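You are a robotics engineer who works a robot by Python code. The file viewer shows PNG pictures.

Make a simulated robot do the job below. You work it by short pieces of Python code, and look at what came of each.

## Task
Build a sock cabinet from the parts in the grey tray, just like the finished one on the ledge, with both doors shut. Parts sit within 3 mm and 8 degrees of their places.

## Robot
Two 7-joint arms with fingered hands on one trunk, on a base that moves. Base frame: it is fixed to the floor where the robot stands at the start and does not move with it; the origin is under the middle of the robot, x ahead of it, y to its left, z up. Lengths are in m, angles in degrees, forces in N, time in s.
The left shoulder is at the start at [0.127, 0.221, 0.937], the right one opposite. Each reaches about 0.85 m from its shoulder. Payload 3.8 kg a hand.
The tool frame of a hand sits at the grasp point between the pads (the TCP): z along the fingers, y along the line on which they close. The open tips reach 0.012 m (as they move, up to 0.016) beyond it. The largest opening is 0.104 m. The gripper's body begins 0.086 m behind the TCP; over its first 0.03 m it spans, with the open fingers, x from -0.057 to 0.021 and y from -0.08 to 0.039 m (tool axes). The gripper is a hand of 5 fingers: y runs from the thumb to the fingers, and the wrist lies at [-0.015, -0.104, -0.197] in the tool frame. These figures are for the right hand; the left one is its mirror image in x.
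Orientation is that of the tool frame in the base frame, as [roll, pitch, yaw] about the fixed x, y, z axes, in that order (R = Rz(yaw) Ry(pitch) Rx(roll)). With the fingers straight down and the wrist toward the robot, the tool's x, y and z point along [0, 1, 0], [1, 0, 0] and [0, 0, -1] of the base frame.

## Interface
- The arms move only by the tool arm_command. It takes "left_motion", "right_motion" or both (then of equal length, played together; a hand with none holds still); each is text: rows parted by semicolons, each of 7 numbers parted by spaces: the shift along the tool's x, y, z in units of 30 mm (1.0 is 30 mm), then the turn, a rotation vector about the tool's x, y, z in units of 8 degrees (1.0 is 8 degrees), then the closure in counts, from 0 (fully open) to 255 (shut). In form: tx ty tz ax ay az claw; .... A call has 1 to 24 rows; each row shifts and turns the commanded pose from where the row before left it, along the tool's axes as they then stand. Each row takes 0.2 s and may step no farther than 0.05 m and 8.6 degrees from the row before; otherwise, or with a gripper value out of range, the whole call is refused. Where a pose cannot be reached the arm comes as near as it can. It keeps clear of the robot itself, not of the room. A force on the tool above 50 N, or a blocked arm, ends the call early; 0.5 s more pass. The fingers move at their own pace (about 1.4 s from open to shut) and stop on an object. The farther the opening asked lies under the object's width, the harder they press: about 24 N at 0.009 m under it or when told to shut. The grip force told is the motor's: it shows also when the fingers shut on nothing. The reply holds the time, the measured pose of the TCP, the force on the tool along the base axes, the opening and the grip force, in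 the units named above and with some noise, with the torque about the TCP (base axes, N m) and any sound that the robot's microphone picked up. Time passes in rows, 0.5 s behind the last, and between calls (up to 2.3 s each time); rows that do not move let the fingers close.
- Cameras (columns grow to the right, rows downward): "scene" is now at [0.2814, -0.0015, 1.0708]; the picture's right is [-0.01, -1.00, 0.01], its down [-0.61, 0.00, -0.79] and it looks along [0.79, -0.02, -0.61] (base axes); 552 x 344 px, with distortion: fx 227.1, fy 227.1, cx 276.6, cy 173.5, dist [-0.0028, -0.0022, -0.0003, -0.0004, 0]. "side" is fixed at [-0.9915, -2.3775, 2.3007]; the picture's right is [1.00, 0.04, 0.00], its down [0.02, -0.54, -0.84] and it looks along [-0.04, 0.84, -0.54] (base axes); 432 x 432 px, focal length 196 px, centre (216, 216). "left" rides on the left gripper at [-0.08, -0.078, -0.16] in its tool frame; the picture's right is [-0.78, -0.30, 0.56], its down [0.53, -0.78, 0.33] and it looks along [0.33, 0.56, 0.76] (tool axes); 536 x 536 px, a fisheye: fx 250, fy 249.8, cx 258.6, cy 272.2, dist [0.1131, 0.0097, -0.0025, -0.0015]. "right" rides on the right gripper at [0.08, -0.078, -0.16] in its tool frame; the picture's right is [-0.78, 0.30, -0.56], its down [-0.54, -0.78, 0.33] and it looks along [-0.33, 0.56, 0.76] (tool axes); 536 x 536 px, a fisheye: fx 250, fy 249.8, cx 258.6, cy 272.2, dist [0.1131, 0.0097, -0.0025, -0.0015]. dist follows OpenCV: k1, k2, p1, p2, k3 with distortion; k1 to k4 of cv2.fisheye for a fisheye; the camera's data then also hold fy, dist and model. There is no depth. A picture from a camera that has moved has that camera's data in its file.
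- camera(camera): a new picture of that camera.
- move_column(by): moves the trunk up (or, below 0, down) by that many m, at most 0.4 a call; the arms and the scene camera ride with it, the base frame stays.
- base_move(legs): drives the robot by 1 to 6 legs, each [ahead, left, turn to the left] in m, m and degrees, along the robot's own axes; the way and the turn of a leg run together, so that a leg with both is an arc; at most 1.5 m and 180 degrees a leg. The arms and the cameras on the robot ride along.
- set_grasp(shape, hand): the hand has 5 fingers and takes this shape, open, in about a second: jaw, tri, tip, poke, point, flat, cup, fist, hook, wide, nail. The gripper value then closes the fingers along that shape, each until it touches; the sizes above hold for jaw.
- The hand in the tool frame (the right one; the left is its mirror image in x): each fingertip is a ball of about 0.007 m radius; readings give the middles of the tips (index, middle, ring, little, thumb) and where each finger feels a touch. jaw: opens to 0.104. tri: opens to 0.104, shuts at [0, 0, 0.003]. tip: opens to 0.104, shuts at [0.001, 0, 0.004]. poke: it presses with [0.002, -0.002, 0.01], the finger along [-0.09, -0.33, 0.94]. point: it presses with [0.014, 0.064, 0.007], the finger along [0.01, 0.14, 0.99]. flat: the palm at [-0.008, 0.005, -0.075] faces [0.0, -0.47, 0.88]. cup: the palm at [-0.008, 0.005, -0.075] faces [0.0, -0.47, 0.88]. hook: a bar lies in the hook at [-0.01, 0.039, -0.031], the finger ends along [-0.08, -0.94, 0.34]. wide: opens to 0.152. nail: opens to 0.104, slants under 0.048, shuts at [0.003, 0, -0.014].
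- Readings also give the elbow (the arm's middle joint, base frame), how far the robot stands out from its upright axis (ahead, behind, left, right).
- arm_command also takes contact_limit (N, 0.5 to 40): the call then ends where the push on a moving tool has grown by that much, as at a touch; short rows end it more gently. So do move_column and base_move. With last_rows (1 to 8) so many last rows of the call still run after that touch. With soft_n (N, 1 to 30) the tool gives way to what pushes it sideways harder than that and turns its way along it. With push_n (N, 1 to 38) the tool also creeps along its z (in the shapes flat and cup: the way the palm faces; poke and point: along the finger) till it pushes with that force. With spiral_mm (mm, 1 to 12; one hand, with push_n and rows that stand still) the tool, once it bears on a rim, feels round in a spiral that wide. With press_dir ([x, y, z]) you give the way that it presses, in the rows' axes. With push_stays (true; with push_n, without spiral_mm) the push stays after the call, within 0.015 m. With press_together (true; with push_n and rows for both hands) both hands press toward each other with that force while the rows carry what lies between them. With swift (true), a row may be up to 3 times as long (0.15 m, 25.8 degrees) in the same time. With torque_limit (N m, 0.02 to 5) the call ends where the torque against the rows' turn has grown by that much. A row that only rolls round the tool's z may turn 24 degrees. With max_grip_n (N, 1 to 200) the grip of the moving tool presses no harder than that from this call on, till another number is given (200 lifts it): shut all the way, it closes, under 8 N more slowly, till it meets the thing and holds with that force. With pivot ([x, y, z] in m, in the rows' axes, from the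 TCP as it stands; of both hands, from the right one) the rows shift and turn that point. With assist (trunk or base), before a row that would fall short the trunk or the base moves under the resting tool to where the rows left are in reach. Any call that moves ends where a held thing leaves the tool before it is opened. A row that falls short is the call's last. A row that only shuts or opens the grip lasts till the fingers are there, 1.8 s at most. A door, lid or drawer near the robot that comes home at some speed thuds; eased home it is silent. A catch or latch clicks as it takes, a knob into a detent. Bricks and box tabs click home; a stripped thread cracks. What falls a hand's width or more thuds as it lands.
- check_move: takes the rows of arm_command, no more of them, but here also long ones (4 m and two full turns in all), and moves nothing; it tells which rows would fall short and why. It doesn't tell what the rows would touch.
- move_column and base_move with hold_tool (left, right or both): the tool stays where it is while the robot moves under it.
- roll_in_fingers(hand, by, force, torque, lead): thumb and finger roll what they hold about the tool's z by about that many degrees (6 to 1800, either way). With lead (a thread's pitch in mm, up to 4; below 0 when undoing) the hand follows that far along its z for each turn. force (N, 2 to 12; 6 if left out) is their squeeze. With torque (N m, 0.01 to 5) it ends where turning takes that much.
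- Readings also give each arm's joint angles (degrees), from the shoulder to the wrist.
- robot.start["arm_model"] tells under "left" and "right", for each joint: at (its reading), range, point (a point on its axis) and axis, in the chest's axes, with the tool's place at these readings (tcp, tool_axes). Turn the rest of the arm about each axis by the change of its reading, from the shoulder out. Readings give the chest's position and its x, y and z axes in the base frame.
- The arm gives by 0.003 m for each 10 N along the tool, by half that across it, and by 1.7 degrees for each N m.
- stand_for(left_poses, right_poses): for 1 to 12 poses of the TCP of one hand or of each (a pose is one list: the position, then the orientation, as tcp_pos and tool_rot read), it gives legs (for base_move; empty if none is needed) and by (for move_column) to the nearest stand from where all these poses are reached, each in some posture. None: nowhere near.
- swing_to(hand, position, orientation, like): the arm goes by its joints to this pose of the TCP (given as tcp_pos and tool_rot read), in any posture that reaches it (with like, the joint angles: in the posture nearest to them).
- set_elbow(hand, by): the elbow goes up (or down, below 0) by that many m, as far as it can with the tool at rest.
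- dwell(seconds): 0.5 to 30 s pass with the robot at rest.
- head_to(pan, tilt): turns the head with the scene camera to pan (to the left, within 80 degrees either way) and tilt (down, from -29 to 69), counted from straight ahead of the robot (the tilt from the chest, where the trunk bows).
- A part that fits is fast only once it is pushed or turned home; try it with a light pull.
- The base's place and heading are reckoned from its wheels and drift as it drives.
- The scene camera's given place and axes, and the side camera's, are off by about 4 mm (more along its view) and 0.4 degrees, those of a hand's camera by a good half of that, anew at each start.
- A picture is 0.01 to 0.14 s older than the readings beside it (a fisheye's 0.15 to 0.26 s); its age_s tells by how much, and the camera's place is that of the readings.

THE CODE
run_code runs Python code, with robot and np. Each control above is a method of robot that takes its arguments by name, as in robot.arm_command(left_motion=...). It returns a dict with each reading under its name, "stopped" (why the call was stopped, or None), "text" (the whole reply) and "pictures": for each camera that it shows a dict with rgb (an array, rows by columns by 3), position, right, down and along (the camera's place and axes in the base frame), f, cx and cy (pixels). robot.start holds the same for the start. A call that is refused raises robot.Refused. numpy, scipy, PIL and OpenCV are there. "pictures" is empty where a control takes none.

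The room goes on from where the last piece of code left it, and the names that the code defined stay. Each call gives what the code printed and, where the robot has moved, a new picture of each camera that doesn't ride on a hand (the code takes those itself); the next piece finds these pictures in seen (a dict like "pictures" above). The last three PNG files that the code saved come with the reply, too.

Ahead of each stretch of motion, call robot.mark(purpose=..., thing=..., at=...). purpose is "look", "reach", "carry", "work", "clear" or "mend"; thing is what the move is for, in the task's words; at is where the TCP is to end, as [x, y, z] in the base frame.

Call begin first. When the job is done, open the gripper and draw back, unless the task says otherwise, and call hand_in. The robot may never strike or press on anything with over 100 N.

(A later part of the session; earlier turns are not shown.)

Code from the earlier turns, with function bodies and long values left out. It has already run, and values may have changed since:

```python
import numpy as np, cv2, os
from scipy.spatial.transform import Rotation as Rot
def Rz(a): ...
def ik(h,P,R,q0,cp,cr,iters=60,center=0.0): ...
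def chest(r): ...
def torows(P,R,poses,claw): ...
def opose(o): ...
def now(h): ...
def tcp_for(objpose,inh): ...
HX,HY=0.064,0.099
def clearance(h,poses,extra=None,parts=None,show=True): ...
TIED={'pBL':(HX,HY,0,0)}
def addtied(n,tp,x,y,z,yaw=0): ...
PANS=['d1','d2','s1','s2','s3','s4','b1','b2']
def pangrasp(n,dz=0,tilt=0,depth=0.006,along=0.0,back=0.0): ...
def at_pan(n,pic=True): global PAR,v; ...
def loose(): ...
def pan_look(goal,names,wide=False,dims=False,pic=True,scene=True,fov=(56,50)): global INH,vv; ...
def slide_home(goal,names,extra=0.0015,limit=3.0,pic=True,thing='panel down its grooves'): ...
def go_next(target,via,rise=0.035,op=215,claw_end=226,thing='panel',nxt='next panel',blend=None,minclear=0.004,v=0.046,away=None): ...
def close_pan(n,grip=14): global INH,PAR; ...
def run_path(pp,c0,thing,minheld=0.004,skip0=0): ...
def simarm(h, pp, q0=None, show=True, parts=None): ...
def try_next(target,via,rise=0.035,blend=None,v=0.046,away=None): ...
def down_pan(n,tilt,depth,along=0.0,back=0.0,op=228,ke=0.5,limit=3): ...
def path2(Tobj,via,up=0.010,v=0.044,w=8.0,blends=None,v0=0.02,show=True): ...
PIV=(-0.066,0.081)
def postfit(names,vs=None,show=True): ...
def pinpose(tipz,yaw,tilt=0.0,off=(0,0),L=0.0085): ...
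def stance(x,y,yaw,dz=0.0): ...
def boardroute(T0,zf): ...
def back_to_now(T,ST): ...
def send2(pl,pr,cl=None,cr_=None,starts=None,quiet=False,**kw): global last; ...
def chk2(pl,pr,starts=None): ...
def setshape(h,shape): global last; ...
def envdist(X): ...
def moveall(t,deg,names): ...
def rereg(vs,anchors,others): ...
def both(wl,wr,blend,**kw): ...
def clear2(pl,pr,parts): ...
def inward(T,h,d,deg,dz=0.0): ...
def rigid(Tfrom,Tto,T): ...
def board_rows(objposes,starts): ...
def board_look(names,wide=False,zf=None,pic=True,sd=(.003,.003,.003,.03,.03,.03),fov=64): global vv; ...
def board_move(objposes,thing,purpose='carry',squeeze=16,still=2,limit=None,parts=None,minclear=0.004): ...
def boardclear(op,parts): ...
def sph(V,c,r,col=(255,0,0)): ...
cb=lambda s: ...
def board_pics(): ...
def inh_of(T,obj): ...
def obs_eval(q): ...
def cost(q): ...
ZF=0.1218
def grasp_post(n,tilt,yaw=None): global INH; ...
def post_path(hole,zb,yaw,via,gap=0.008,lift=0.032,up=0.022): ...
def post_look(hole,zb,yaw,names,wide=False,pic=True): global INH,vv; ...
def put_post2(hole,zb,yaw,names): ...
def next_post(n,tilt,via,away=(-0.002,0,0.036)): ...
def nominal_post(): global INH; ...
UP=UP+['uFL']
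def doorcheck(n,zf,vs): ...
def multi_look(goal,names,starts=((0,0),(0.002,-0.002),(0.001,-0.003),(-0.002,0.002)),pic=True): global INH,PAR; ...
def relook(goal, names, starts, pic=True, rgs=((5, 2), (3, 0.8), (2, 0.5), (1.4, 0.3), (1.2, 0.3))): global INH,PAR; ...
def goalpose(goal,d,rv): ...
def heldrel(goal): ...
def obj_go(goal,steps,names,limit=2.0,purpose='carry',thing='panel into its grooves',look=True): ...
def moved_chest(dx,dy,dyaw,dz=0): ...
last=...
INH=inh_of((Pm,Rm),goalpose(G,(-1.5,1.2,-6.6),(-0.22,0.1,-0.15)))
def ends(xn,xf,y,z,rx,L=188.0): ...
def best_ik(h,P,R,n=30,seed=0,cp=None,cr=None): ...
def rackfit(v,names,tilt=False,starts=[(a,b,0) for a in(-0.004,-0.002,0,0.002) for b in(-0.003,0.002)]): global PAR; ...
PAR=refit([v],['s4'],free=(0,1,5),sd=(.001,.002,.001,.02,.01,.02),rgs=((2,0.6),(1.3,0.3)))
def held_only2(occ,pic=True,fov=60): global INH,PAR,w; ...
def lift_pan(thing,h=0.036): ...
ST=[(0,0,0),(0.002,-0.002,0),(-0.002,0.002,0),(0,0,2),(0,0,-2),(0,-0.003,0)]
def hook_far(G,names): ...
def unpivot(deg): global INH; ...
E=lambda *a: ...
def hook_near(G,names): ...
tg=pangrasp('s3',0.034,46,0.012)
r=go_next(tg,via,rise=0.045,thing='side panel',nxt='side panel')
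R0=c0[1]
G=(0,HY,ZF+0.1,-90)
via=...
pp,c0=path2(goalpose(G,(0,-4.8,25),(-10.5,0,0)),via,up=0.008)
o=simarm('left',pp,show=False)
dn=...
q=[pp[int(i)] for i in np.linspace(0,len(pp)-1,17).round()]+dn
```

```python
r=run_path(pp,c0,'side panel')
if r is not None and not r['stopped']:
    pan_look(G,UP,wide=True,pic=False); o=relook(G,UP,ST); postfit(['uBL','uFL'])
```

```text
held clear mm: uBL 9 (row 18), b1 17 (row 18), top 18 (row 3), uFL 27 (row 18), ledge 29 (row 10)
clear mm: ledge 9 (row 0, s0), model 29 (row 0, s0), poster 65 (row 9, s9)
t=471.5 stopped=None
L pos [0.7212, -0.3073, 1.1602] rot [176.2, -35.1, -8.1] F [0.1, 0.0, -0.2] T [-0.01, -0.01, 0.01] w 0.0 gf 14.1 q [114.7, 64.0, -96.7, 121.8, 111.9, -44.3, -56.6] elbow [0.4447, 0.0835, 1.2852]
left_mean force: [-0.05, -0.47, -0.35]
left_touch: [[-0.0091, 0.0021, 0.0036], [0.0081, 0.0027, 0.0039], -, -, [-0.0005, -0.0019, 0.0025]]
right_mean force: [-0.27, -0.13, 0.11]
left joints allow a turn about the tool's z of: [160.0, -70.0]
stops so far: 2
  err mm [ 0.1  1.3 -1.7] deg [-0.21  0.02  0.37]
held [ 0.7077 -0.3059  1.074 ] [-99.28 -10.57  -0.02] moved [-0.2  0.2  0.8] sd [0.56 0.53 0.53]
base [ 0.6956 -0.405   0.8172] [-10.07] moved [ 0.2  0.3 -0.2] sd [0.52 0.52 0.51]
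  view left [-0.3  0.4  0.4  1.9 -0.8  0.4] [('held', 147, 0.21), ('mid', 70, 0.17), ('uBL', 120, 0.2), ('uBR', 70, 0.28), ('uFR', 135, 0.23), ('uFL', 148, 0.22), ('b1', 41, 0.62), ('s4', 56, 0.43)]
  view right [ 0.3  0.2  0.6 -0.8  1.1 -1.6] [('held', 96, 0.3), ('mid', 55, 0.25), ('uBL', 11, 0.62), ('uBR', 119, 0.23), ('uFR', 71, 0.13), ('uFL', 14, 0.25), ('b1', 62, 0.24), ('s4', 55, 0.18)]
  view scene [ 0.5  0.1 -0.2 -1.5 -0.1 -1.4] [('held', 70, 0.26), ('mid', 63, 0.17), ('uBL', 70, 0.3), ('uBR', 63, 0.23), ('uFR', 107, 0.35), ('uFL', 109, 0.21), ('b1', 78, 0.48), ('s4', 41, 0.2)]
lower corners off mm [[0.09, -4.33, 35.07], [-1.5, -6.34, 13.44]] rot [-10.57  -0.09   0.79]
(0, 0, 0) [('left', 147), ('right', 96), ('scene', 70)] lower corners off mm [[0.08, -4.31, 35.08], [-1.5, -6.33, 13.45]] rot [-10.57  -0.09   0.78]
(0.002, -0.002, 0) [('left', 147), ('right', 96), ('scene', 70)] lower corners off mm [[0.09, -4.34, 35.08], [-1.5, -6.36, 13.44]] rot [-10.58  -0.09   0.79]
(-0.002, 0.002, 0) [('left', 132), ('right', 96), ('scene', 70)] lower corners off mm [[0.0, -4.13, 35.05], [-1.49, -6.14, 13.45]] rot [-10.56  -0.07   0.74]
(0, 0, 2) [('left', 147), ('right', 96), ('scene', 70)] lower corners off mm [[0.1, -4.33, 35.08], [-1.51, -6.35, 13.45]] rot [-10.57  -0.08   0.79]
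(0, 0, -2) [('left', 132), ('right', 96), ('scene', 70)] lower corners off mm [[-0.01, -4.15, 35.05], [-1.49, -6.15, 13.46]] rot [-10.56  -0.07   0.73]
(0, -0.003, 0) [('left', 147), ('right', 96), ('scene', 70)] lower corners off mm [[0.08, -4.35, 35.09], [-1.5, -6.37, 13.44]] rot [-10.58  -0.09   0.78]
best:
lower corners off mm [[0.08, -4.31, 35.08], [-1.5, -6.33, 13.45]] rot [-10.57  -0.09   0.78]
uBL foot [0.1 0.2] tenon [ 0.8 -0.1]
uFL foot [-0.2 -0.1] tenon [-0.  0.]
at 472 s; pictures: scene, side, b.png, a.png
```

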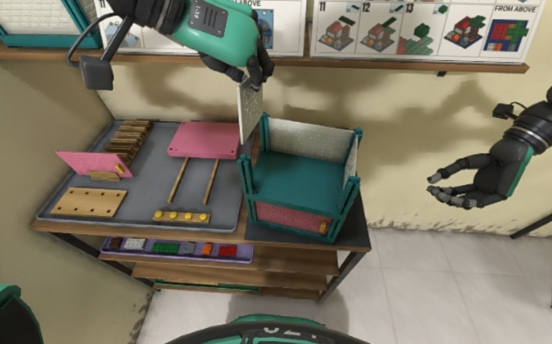

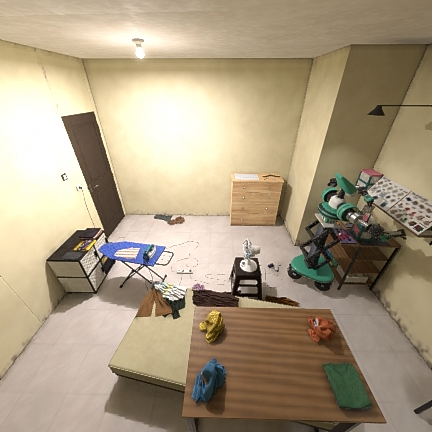

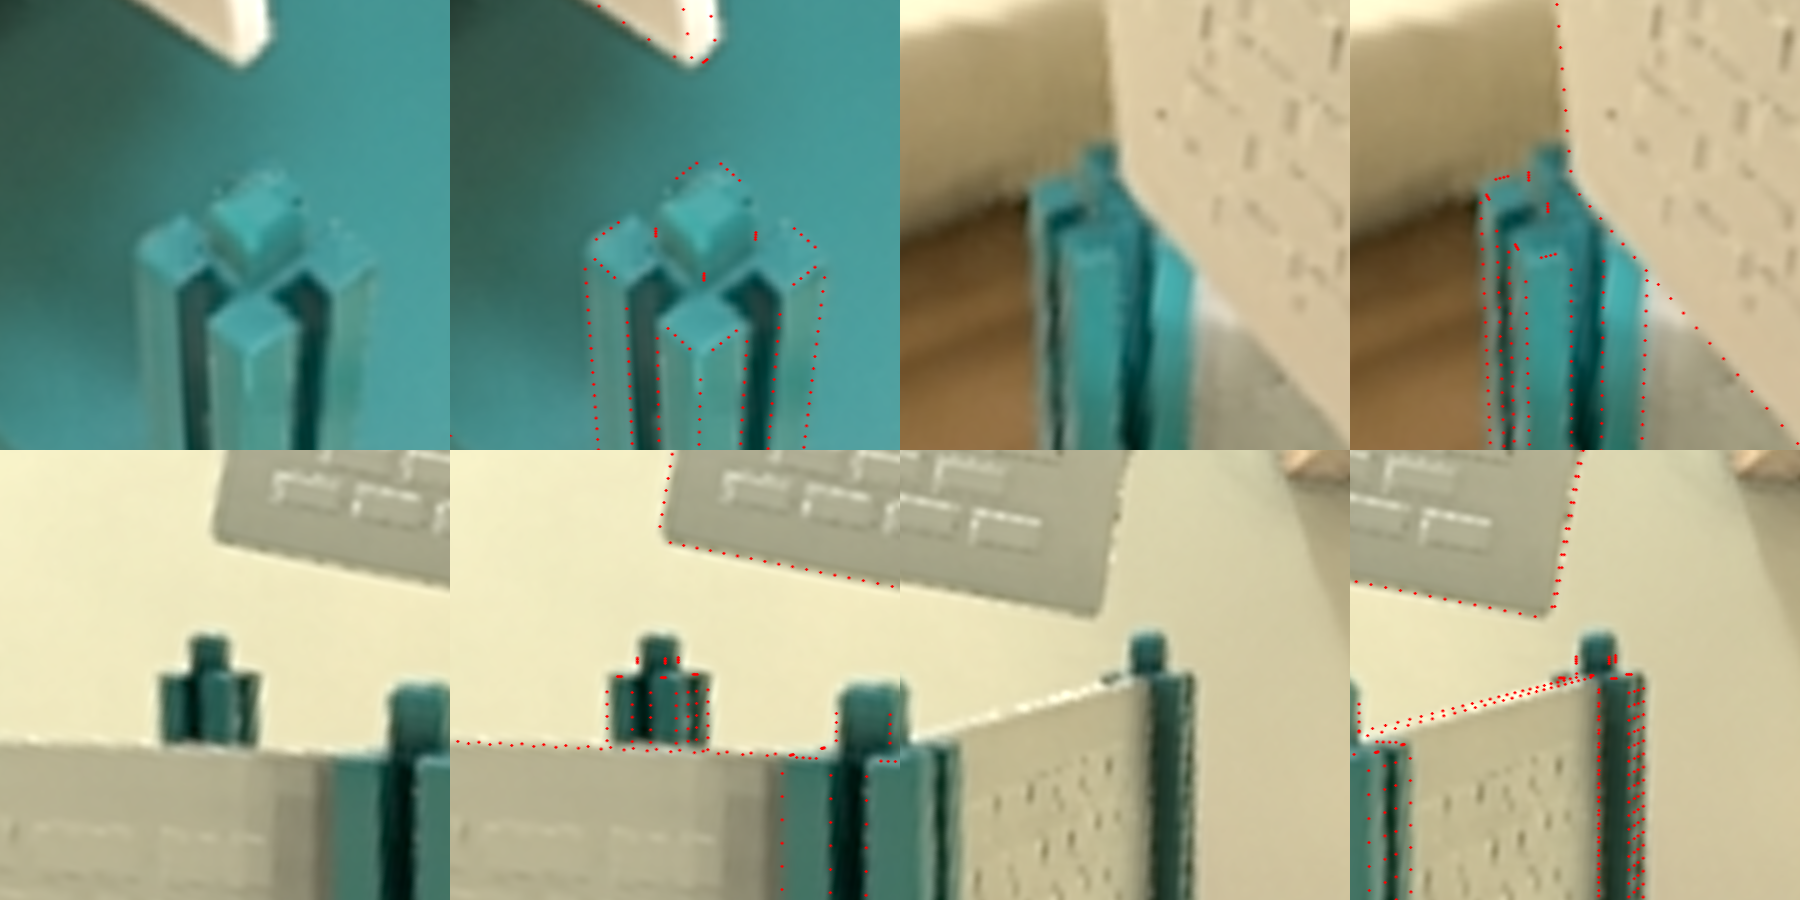

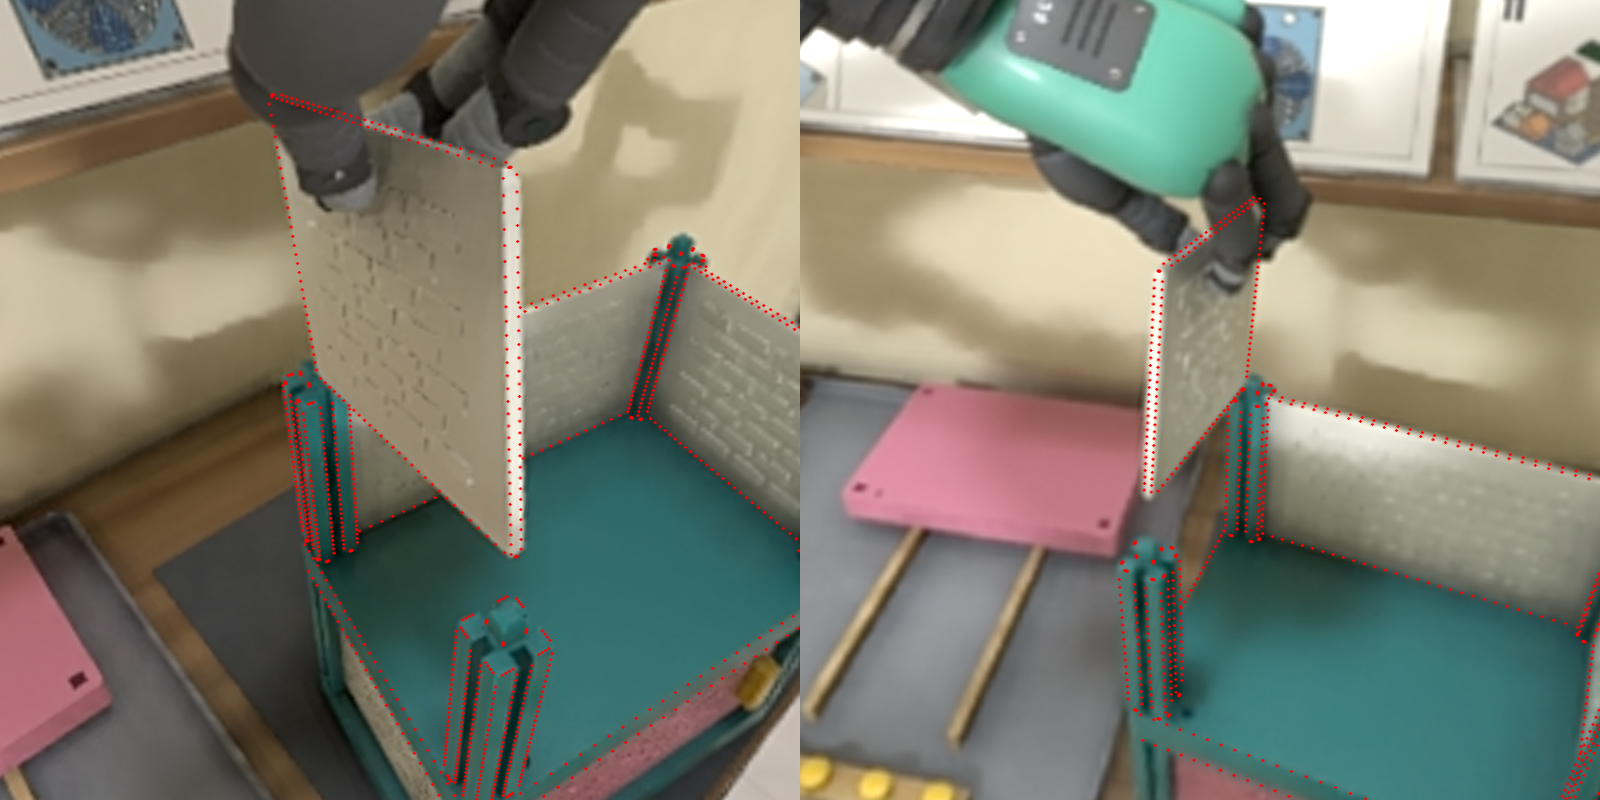

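```python
b=-0.8
steps=[E(b,-2.2+b,-4.8,19,-10.5),E(b,-2.8+b,-4.8,13,-10.5),E(b,-2.8+b,-4.8,7.5,-10.5),E(b,-2.8+b,-4.2,3,-10.5),E(b,-2.8+b,-1.6,2,-10.5)]+[E(b,x+b,-1.6,2,-10.5) for x in(-1.7,-0.6,0.5,1.6,2.7)]+[E(b,0.2+b,-1.0,1.2,-10.2)]
o=obj_go(G,steps,UP,purpose='carry',limit=2.5); postfit(['uBL','uFL'])
```

```text
t 474.3 stopped None F [-0.5, 0.2, -0.1] err [ 1.9 -0.9 -0.3] q [111.4, 63.7, -98.0, 121.6, 109.9, -41.8, -59.1] tips [[-0.0096, 0.0066, 0.0044], [0.0081, 0.007, 0.0045]]
lower corners off mm [[-1.3, 0.55, 12.6], [-0.34, -1.4, -8.74]] rot [-10.42   0.49  -0.51]
(0, 0, 0) [('left', 127), ('right', 89), ('scene', 60)] lower corners off mm [[-1.31, 0.56, 12.6], [-0.34, -1.39, -8.73]] rot [-10.42   0.49  -0.52]
(0.002, -0.002, 0) [('left', 128), ('right', 89), ('scene', 61)] lower corners off mm [[-1.31, 0.52, 12.61], [-0.34, -1.44, -8.75]] rot [-10.44   0.48  -0.52]
(-0.002, 0.002, 0) [('left', 122), ('right', 89), ('scene', 61)] lower corners off mm [[-1.52, 0.66, 12.74], [-0.1, -1.34, -8.85]] rot [-10.55   0.28  -0.72]
(0, 0, 2) [('left', 127), ('right', 89), ('scene', 60)] lower corners off mm [[-1.3, 0.55, 12.59], [-0.34, -1.4, -8.75]] rot [-10.43   0.49  -0.52]
(0, 0, -2) [('left', 126), ('right', 89), ('scene', 60)] lower corners off mm [[-1.33, 0.62, 12.57], [-0.33, -1.33, -8.74]] rot [-10.41   0.5   -0.54]
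best:
lower corners off mm [[-1.31, 0.52, 12.61], [-0.34, -1.44, -8.75]] rot [-10.44   0.48  -0.52]
uBL foot [0.3 0.3] tenon [ 1.3 -0.6]
uFL foot [-0.1  0.1] tenon [-0.4  0.2]
at 474 s; pictures: scene, side, b.png, a.png
```

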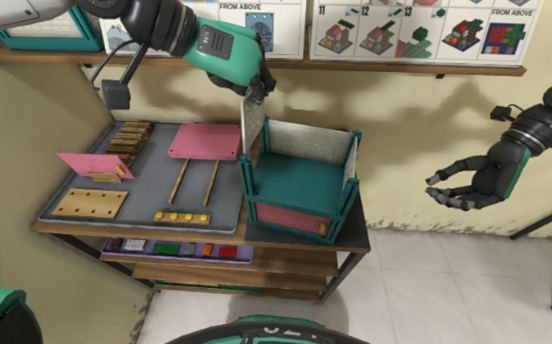

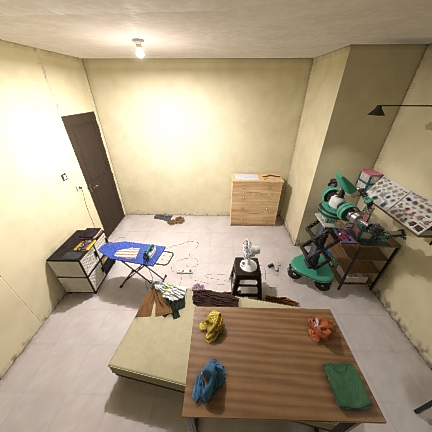

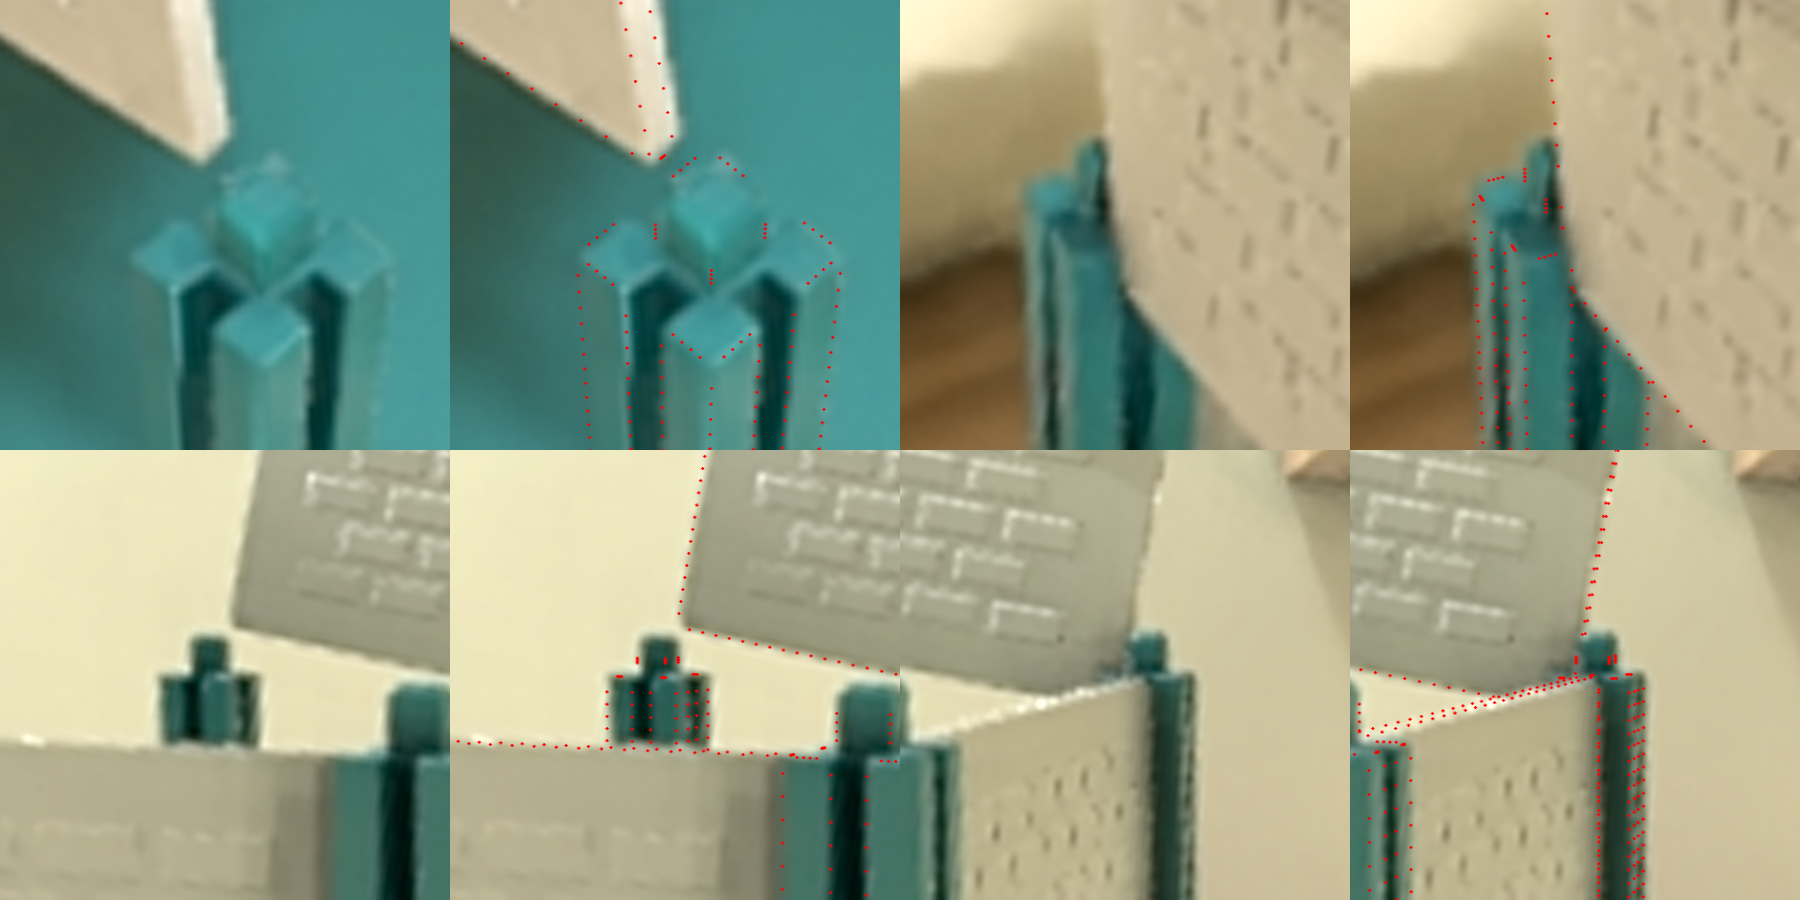

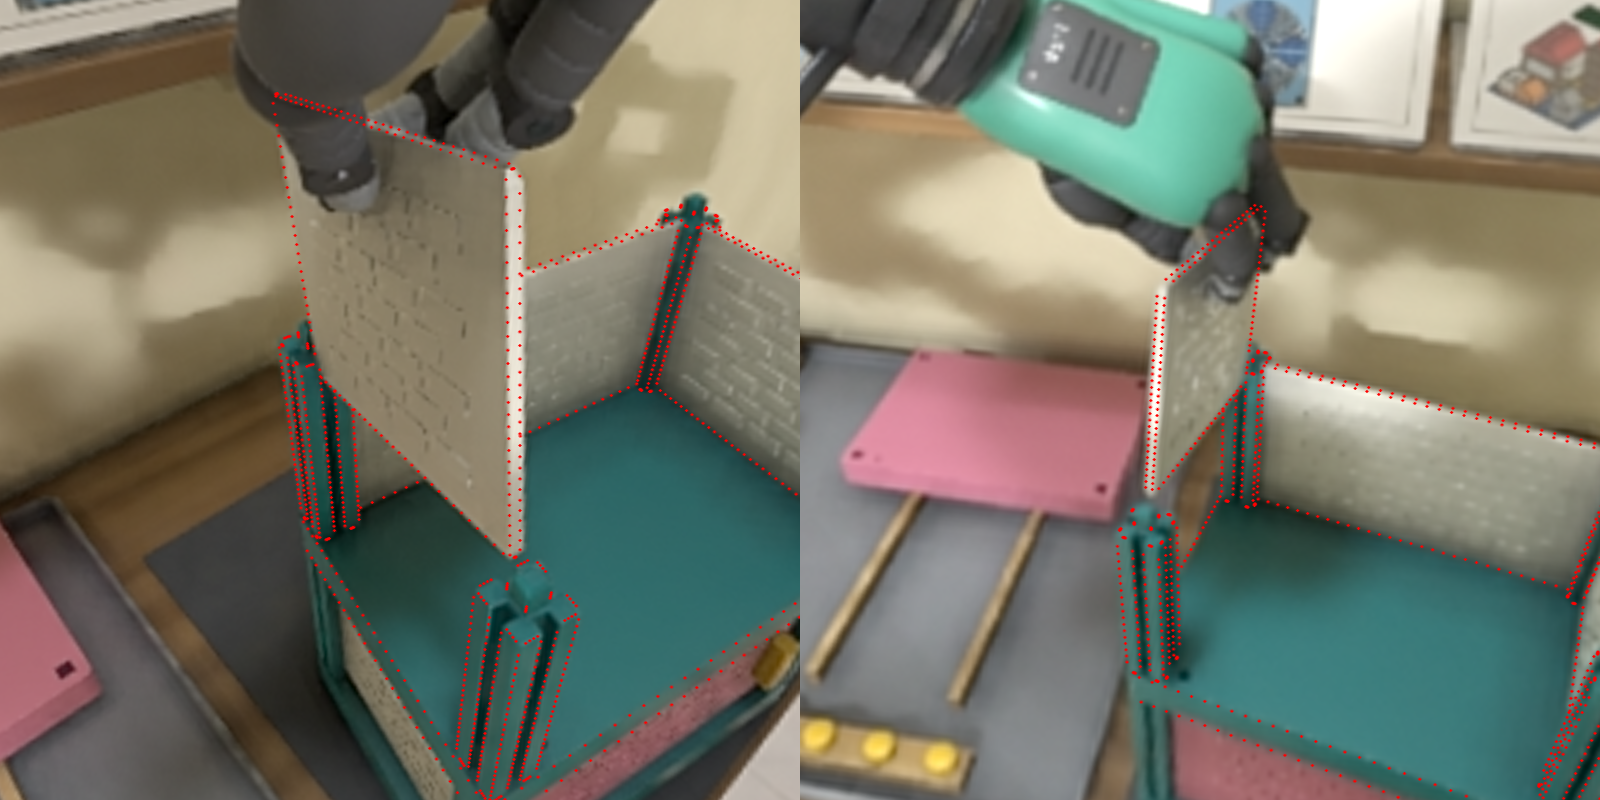

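```python
o=hook_near(G,UP); postfit(['uBL','uFL'])
```

```text
t 477.7 stopped None F [0.0, -0.3, 0.3] err [ 0.9 -0.1  0.6] q [108.7, 71.2, -100.3, 132.2, 94.7, -31.5, -55.0] tips [[-0.0096, 0.0066, 0.0044], [0.0081, 0.007, 0.0045]]
lower corners off mm [[0.74, -0.32, -12.77], [-0.76, -0.33, -12.76]] rot [ 0.01 -0.38  0.73]
(0, 0, 0) [('left', 119), ('right', 75), ('scene', 55)] lower corners off mm [[0.74, -0.34, -12.77], [-0.77, -0.35, -12.77]] rot [ 0.   -0.39  0.73]
(0.002, -0.002, 0) [('left', 119), ('right', 75), ('scene', 55)] lower corners off mm [[0.74, -0.37, -12.75], [-0.76, -0.38, -12.78]] rot [-0.01 -0.39  0.73]
(-0.002, 0.002, 0) [('left', 119), ('right', 75), ('scene', 55)] lower corners off mm [[0.73, -0.32, -12.78], [-0.77, -0.33, -12.76]] rot [ 0.02 -0.38  0.73]
(0, 0, 2) [('left', 119), ('right', 75), ('scene', 55)] lower corners off mm [[0.74, -0.34, -12.78], [-0.77, -0.35, -12.77]] rot [ 0.01 -0.39  0.74]
(0, 0, -2) [('left', 123), ('right', 75), ('scene', 56)] lower corners off mm [[0.66, -0.38, -12.66], [-0.72, -0.39, -12.81]] rot [-0.07 -0.41  0.67]
best:
lower corners off mm [[0.66, -0.38, -12.66], [-0.72, -0.39, -12.81]] rot [-0.07 -0.41  0.67]
uBL foot [-0.2  0.2] tenon [0.4 0. ]
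uFL foot [-0.1 -0.1] tenon [-0.1 -0. ]
at 478 s; pictures: scene, side, b.png, a.png
```

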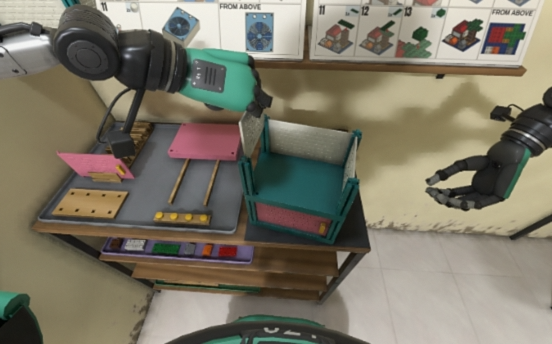

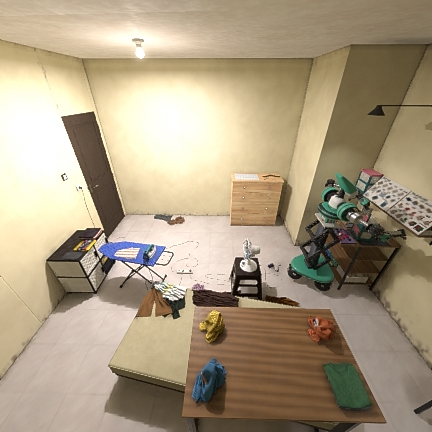

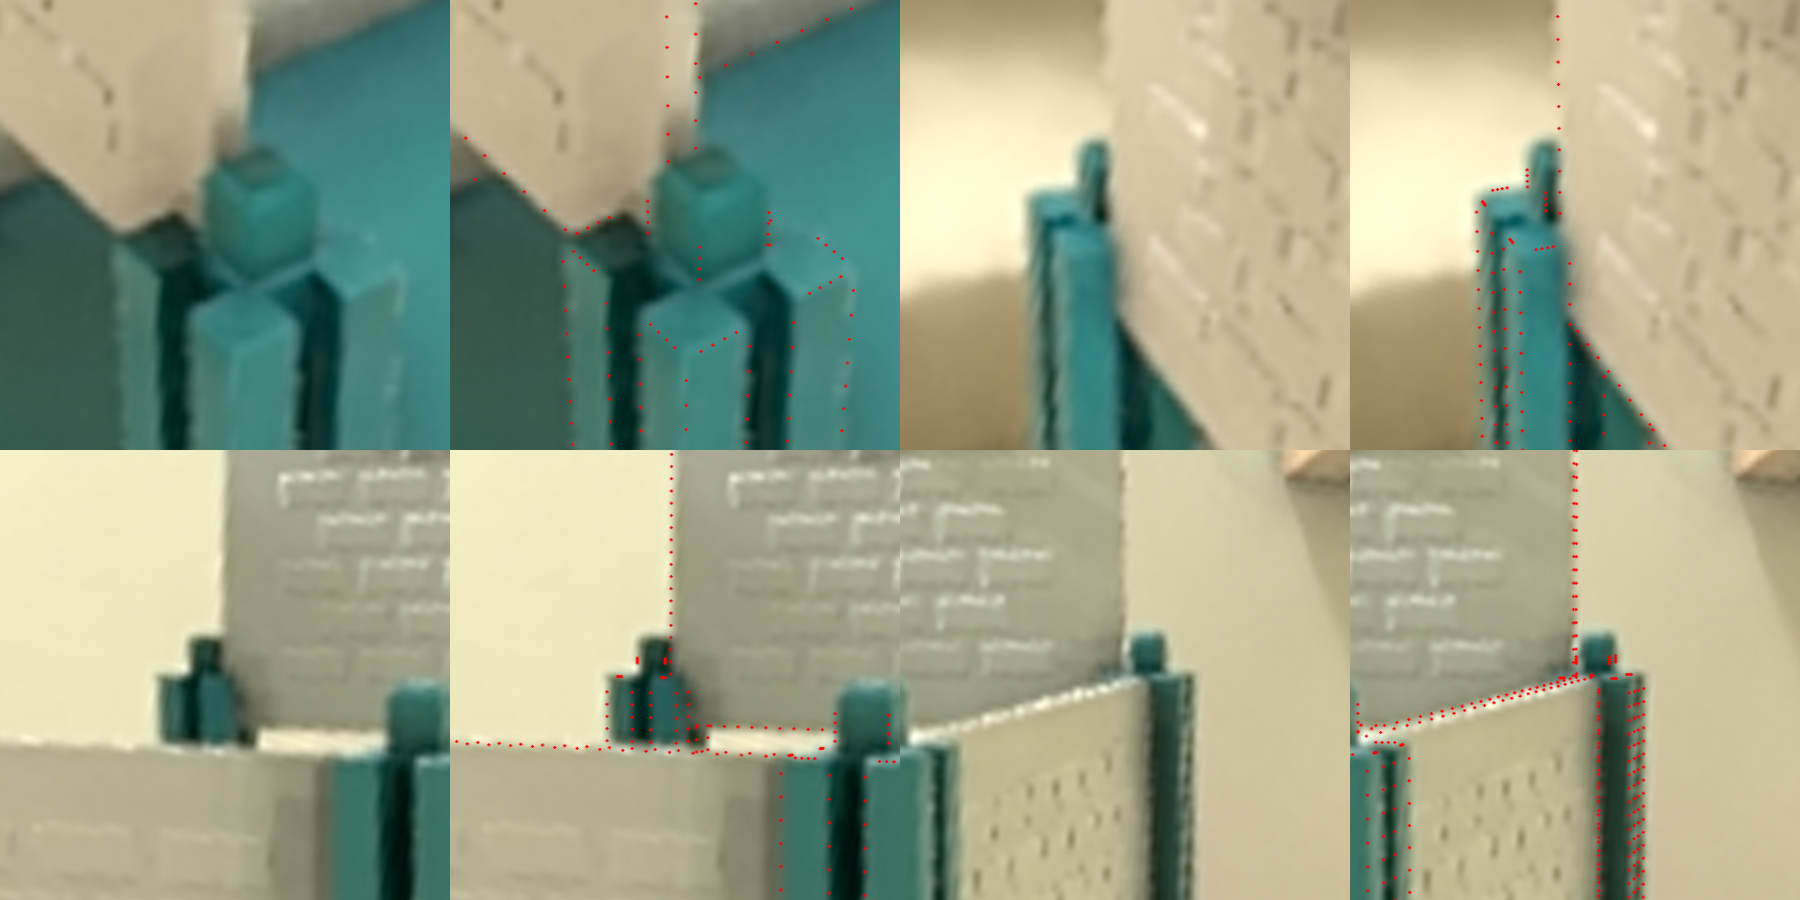

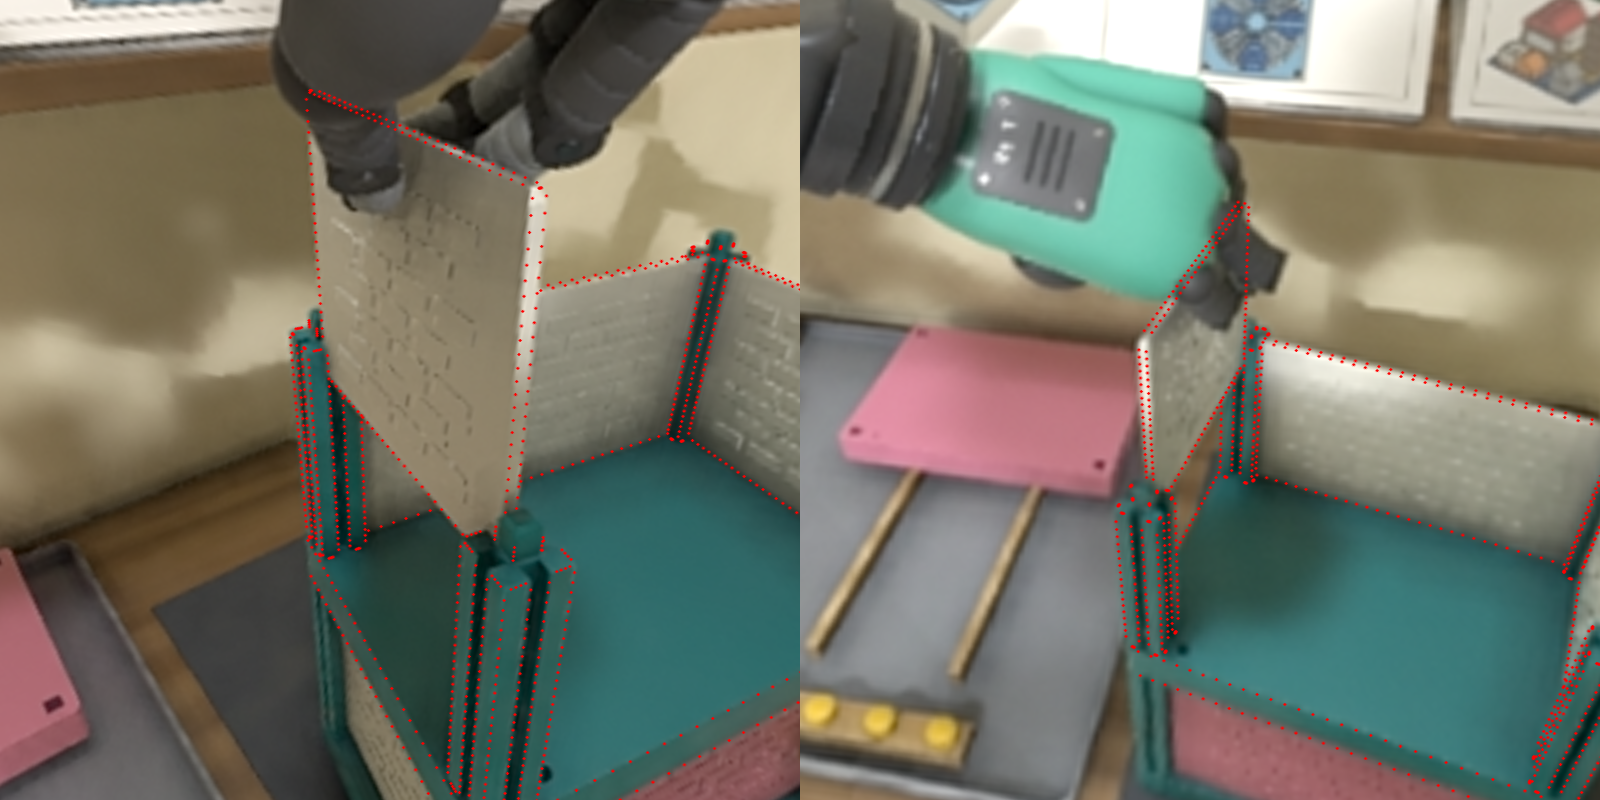

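```python
o=slide_home(G,UP,extra=-0.0005)
postfit(['uBL','uFL'])
print(PAR['door'],PIV,TIED['d2'],PAR['d1'])
```

```text
clear mm: uFL 14 (row 19, s5), uBL 89 (row 19, s9), b1 93 (row 19, s9)
t=482.3 stopped=None
L pos [0.7104, -0.3091, 1.0386] rot [176.2, -45.9, -9.4] F [-0.1, 0.7, 1.4] T [0.0, -0.03, -0.01] w 0.0 gf 13.6 q [100.4, 69.8, -108.2, 131.2, 79.6, -21.5, -52.4] elbow [0.4252, 0.0989, 1.2424]
left_mean force: [0.25, -0.02, 0.98]
left_touch: [[-0.0085, 0.0015, 0.0029], [0.0084, 0.0023, 0.0033], -, -, [0.0002, -0.0017, 0.0027]]
right_mean force: [-0.01, 0.06, 0.32]
left joints allow a turn about the tool's z of: [230.0, 0.0]
stops so far: 2
  err mm [ 0.7 -1.8  0.4] deg [0.08 0.06 0.16]
lower corners off mm [[0.14, -0.8, 1.01], [0.36, -0.8, 0.46]] rot [-0.27  0.66 -0.11]
uBL foot [0.2 0.2] tenon [ 1.8 -0.7]
uFL foot [-0.1  0.1] tenon [ 0.2 -0.7]
[0.0048 0.1735 0.0983] (-0.066, 0.081) (-0.066, 0, 0.0005, 0) [ 0.7567  0.1766  0.8156  0.0201  0.     -0.0035]
at 482 s; pictures: scene, side, a.png
```

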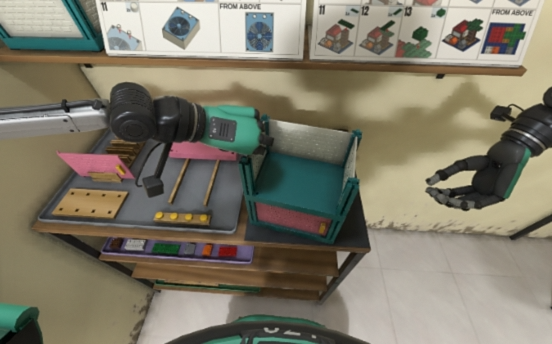

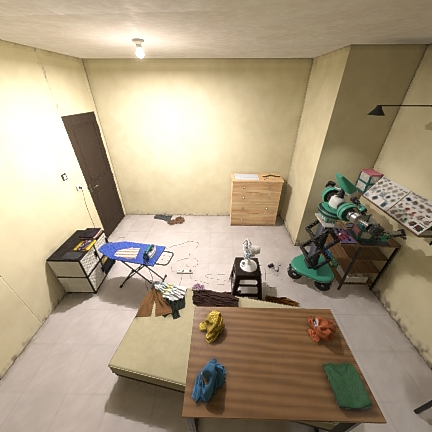

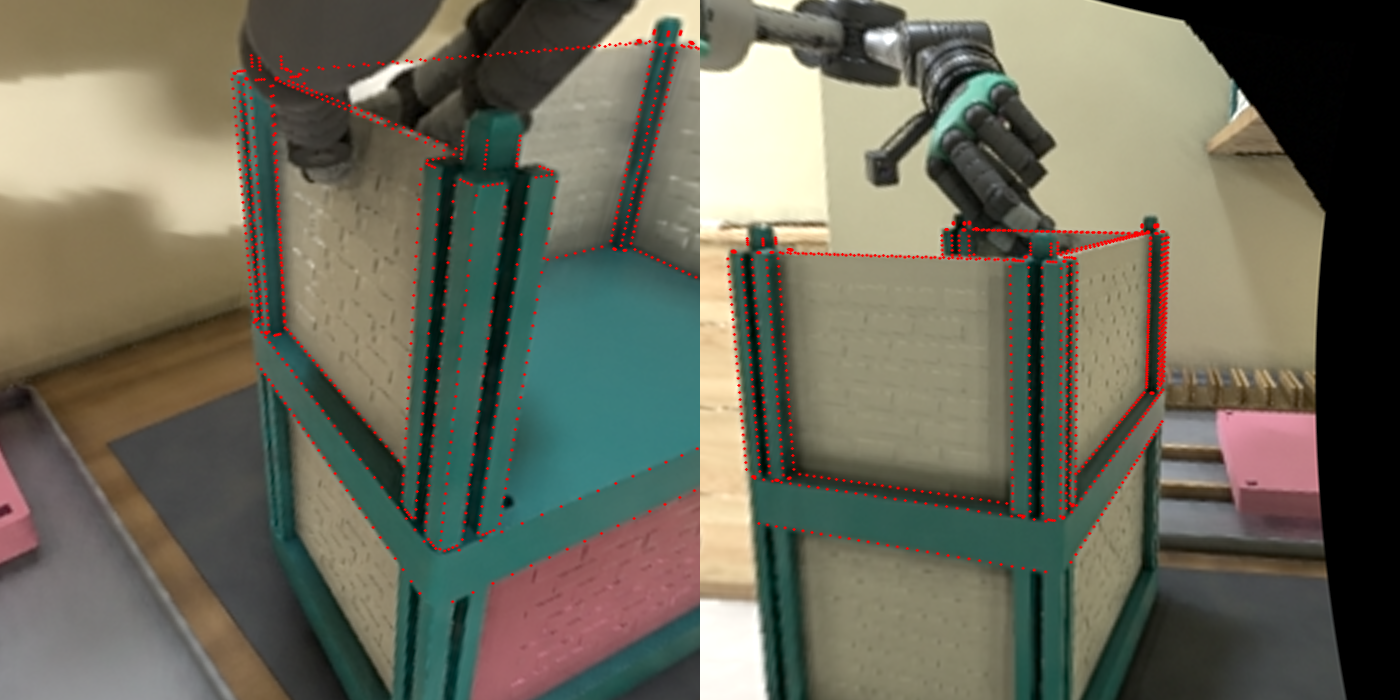

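```python
addtied('s3','side',0,HY,ZF+0.0005,-90); UP.append('s3')
cp,cr=chest(last)
for tilt in(12,22,30,38,46):
    Tg=pangrasp('d1',0,tilt,0.010,0.0); inh=inh_of(Tg,opose(PAR['d1'])); s='tilt %d:'%tilt
    q=np.array([100,40,-110,110,50,-80,40.])
    for T in (pinpose(ZF+0.02,-16,0,(-0.035,-0.005)),pinpose(ZF+0.008,-10),pinpose(ZF-0.0085,0)):
        P,R=tcp_for(T,inh); q,e,m,pts=ik('left',P,R,q,cp,cr,iters=200,center=0.03); s+=' | e%.1f m%.0f w%.3f %s'%(e*1000,m,np.linalg.norm(pts[5]-pts[1]),q.round(0))
    print(s); clearance('left',[(P,R)]); print('   ',robot.stand_for(left_poses=[list(P)+list(Rot.from_matrix(R).as_euler('xyz',degrees=True))])['text'][:200].replace('\n',' '))
```

```text
tilt 12: | e0.0 m3 w0.264 [106.  29. -92. 141.  62. -92.  83.] | e0.0 m11 w0.303 [106.  27. -96. 133.  60. -90.  83.] | e0.0 m16 w0.328 [106.  22. -99. 128.  61. -93.  92.]
clear mm: uFR 73 (row 0, s7), uFL 76 (row 0, s9), s4 77 (row 0, s7)
    legs: [] by: 0.0
tilt 22: | e0.0 m6 w0.279 [ 108.   20.  -94.  138.   63. -100.   83.] | e0.0 m14 w0.318 [110.  19. -99. 130.  62. -96.  83.] | e0.0 m17 w0.349 [ 110.   14. -103.  123.   65.  -98.   91.]
clear mm: uFR 62 (row 0, s5), s4 65 (row 0, s7), b1 88 (row 0, s7)
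    legs: [] by: 0.0
tilt 30: | e0.0 m9 w0.292 [ 110.   13.  -96.  135.   63. -106.   83.] | e0.0 m14 w0.332 [ 113.   12. -102.  127.   64. -101.   83.] | e0.0 m14 w0.367 [ 113.    7. -106.  119.   68. -101.   90.]
clear mm: uFR 51 (row 0, s5), s4 56 (row 0, s7), b1 86 (row 0, s7)
    legs: [] by: 0.0
tilt 38: | e0.0 m5 w0.306 [ 112.    7.  -99.  132.   65. -110.   83.] | e0.0 m11 w0.347 [ 116.    5. -105.  124.   66. -104.   82.] | e0.0 m12 w0.385 [ 116.    0. -109.  115.   72. -103.   88.]
clear mm: uFR 39 (row 0, s5), s4 47 (row 0, s7), b1 83 (row 0, s7)
    legs: [] by: 0.0
tilt 46: | e0.0 m4 w0.321 [ 117.   -0. -103.  129.   68. -111.   83.] | e0.0 m11 w0.362 [ 120.   -2. -109.  120.   70. -104.   82.] | e0.0 m11 w0.403 [ 120.   -7. -113.  111.   76. -104.   86.]
clear mm: uFR 27 (row 0, s5), s4 36 (row 0, s5), uBR 81 (row 0, s7)
    legs: [] by: 0.0
at 482 s; pictures: scene, side
```

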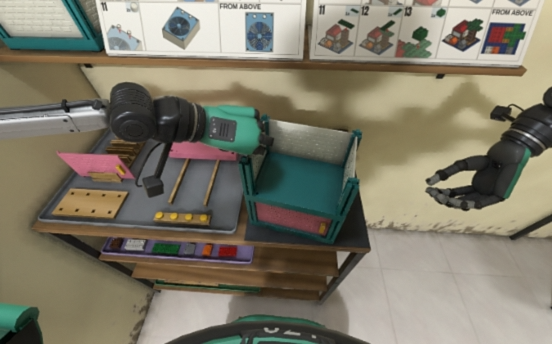

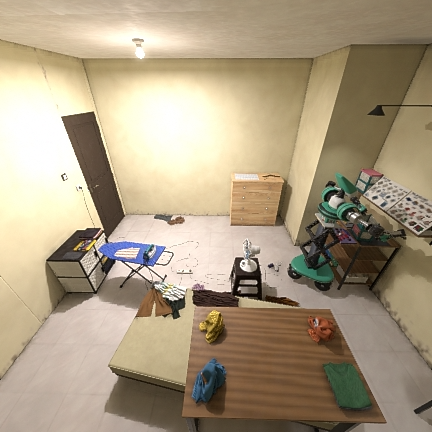

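```python
tg=pangrasp('d1',0.034,40,0.012,-0.003); R0=tg[1]
via=[((0.735,-0.20,1.095),Rz(-72)@R0),((0.755,-0.04,1.04),Rz(-36)@R0),((0.757,0.09,0.97),Rz(-6)@R0),((0.757,0.155,0.948),R0)]
o,pp=try_next(tg,via,rise=0.045)
for i in list(range(0,len(pp),3))+[len(pp)-1]: print(i,pp[i][0].round(3),o[i][0].round(0),round(o[i][1],4),'%.3f'%np.linalg.norm(o[i][3][5]-o[i][3][1]))
if min(x[2] for x in o)>3:
    r=go_next(tg,via,rise=0.045,thing='side panel',nxt='door',claw_end=220)
    if r is not None and not r['stopped']: at_pan('d1')
```

```text
18 rows
clear mm: uFL 21 (row 0, s5), s3 31 (row 0, s5), ledge 48 (row 11, s9)
every row is in reach
arm: max err 0.0000, least margin 9, end q [  95.   83. -115.  101.   27.  -53.   37.] elbow [0.358 0.122 1.227]
  links clear mm: wall 117 (row 10), ledge 137 (row 16), uFL 143 (row 0)
0 [ 0.71  -0.307  1.046] [ 101.   70. -108.  131.   81.  -22.  -53.] 0.0 0.311
3 [ 0.721 -0.259  1.089] [ 108.   76. -105.  135.   74.  -33.  -34.] 0.0 0.296
6 [ 0.738 -0.174  1.084] [ 108.   81. -104.  135.   59.  -45.  -12.] 0.0 0.293
9 [ 0.75  -0.073  1.051] [ 105.   86. -107.  132.   43.  -52.    7.] 0.0 0.308
12 [0.756 0.027 1.004] [ 101.   86. -111.  123.   31.  -58.   25.] 0.0 0.350
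15 [0.757 0.142 0.952] [  96.   83. -114.  106.   27.  -57.   37.] 0.0 0.422
17 [0.757 0.171 0.939] [  95.   83. -115.  101.   27.  -53.   37.] 0.0 0.441
clear mm: uFL 21 (row 0, s5), s3 31 (row 0, s5), ledge 48 (row 11, s9)
20 rows
t=488.0 stopped=None
L pos [0.7593, 0.1715, 0.9389] rot [-180.0, -39.8, 91.1] F [-0.1, -1.0, 0.5] T [0.0, -0.03, 0.0] w 0.015 gf 0.1 q [90.6, 83.4, -110.0, 100.5, 26.8, -53.0, 36.6] elbow [0.3582, 0.1222, 1.225]
left_mean force: [-0.1, 0.1, -0.22]
right_mean force: [-0.07, -0.01, 0.18]
left joints allow a turn about the tool's z of: [170.0, -160.0]
stops so far: 2
  err mm [2.8 0.1 0.3] deg [-0.2  -0.   -0.05]
[(198, [-1.7, 2.0, -0.7]), (197, [-1.7, 2.0, -0.7]), (148, [-2.1, 0.7, -0.3]), (198, [-1.7, 2.0, -0.7]), (82, [-1.1, -3.8, -1.0]), (197, [-1.7, 2.0, -0.6]), (41, [5.0, -1.1, -3.0]), (154, [-0.2, 2.2, -0.7])]
hand really at [0.7576 0.1735 0.9382] reading off by [-1.7  2.  -0.7]
d1 [0.7565 0.1766 0.8156] [1.15 0.   0.02] moved mm [-0.2 -0.   0. ] sd [0.17 0.14 0.  ] [(123, 0.25)]
at 488 s; pictures: scene, side, a.png
```

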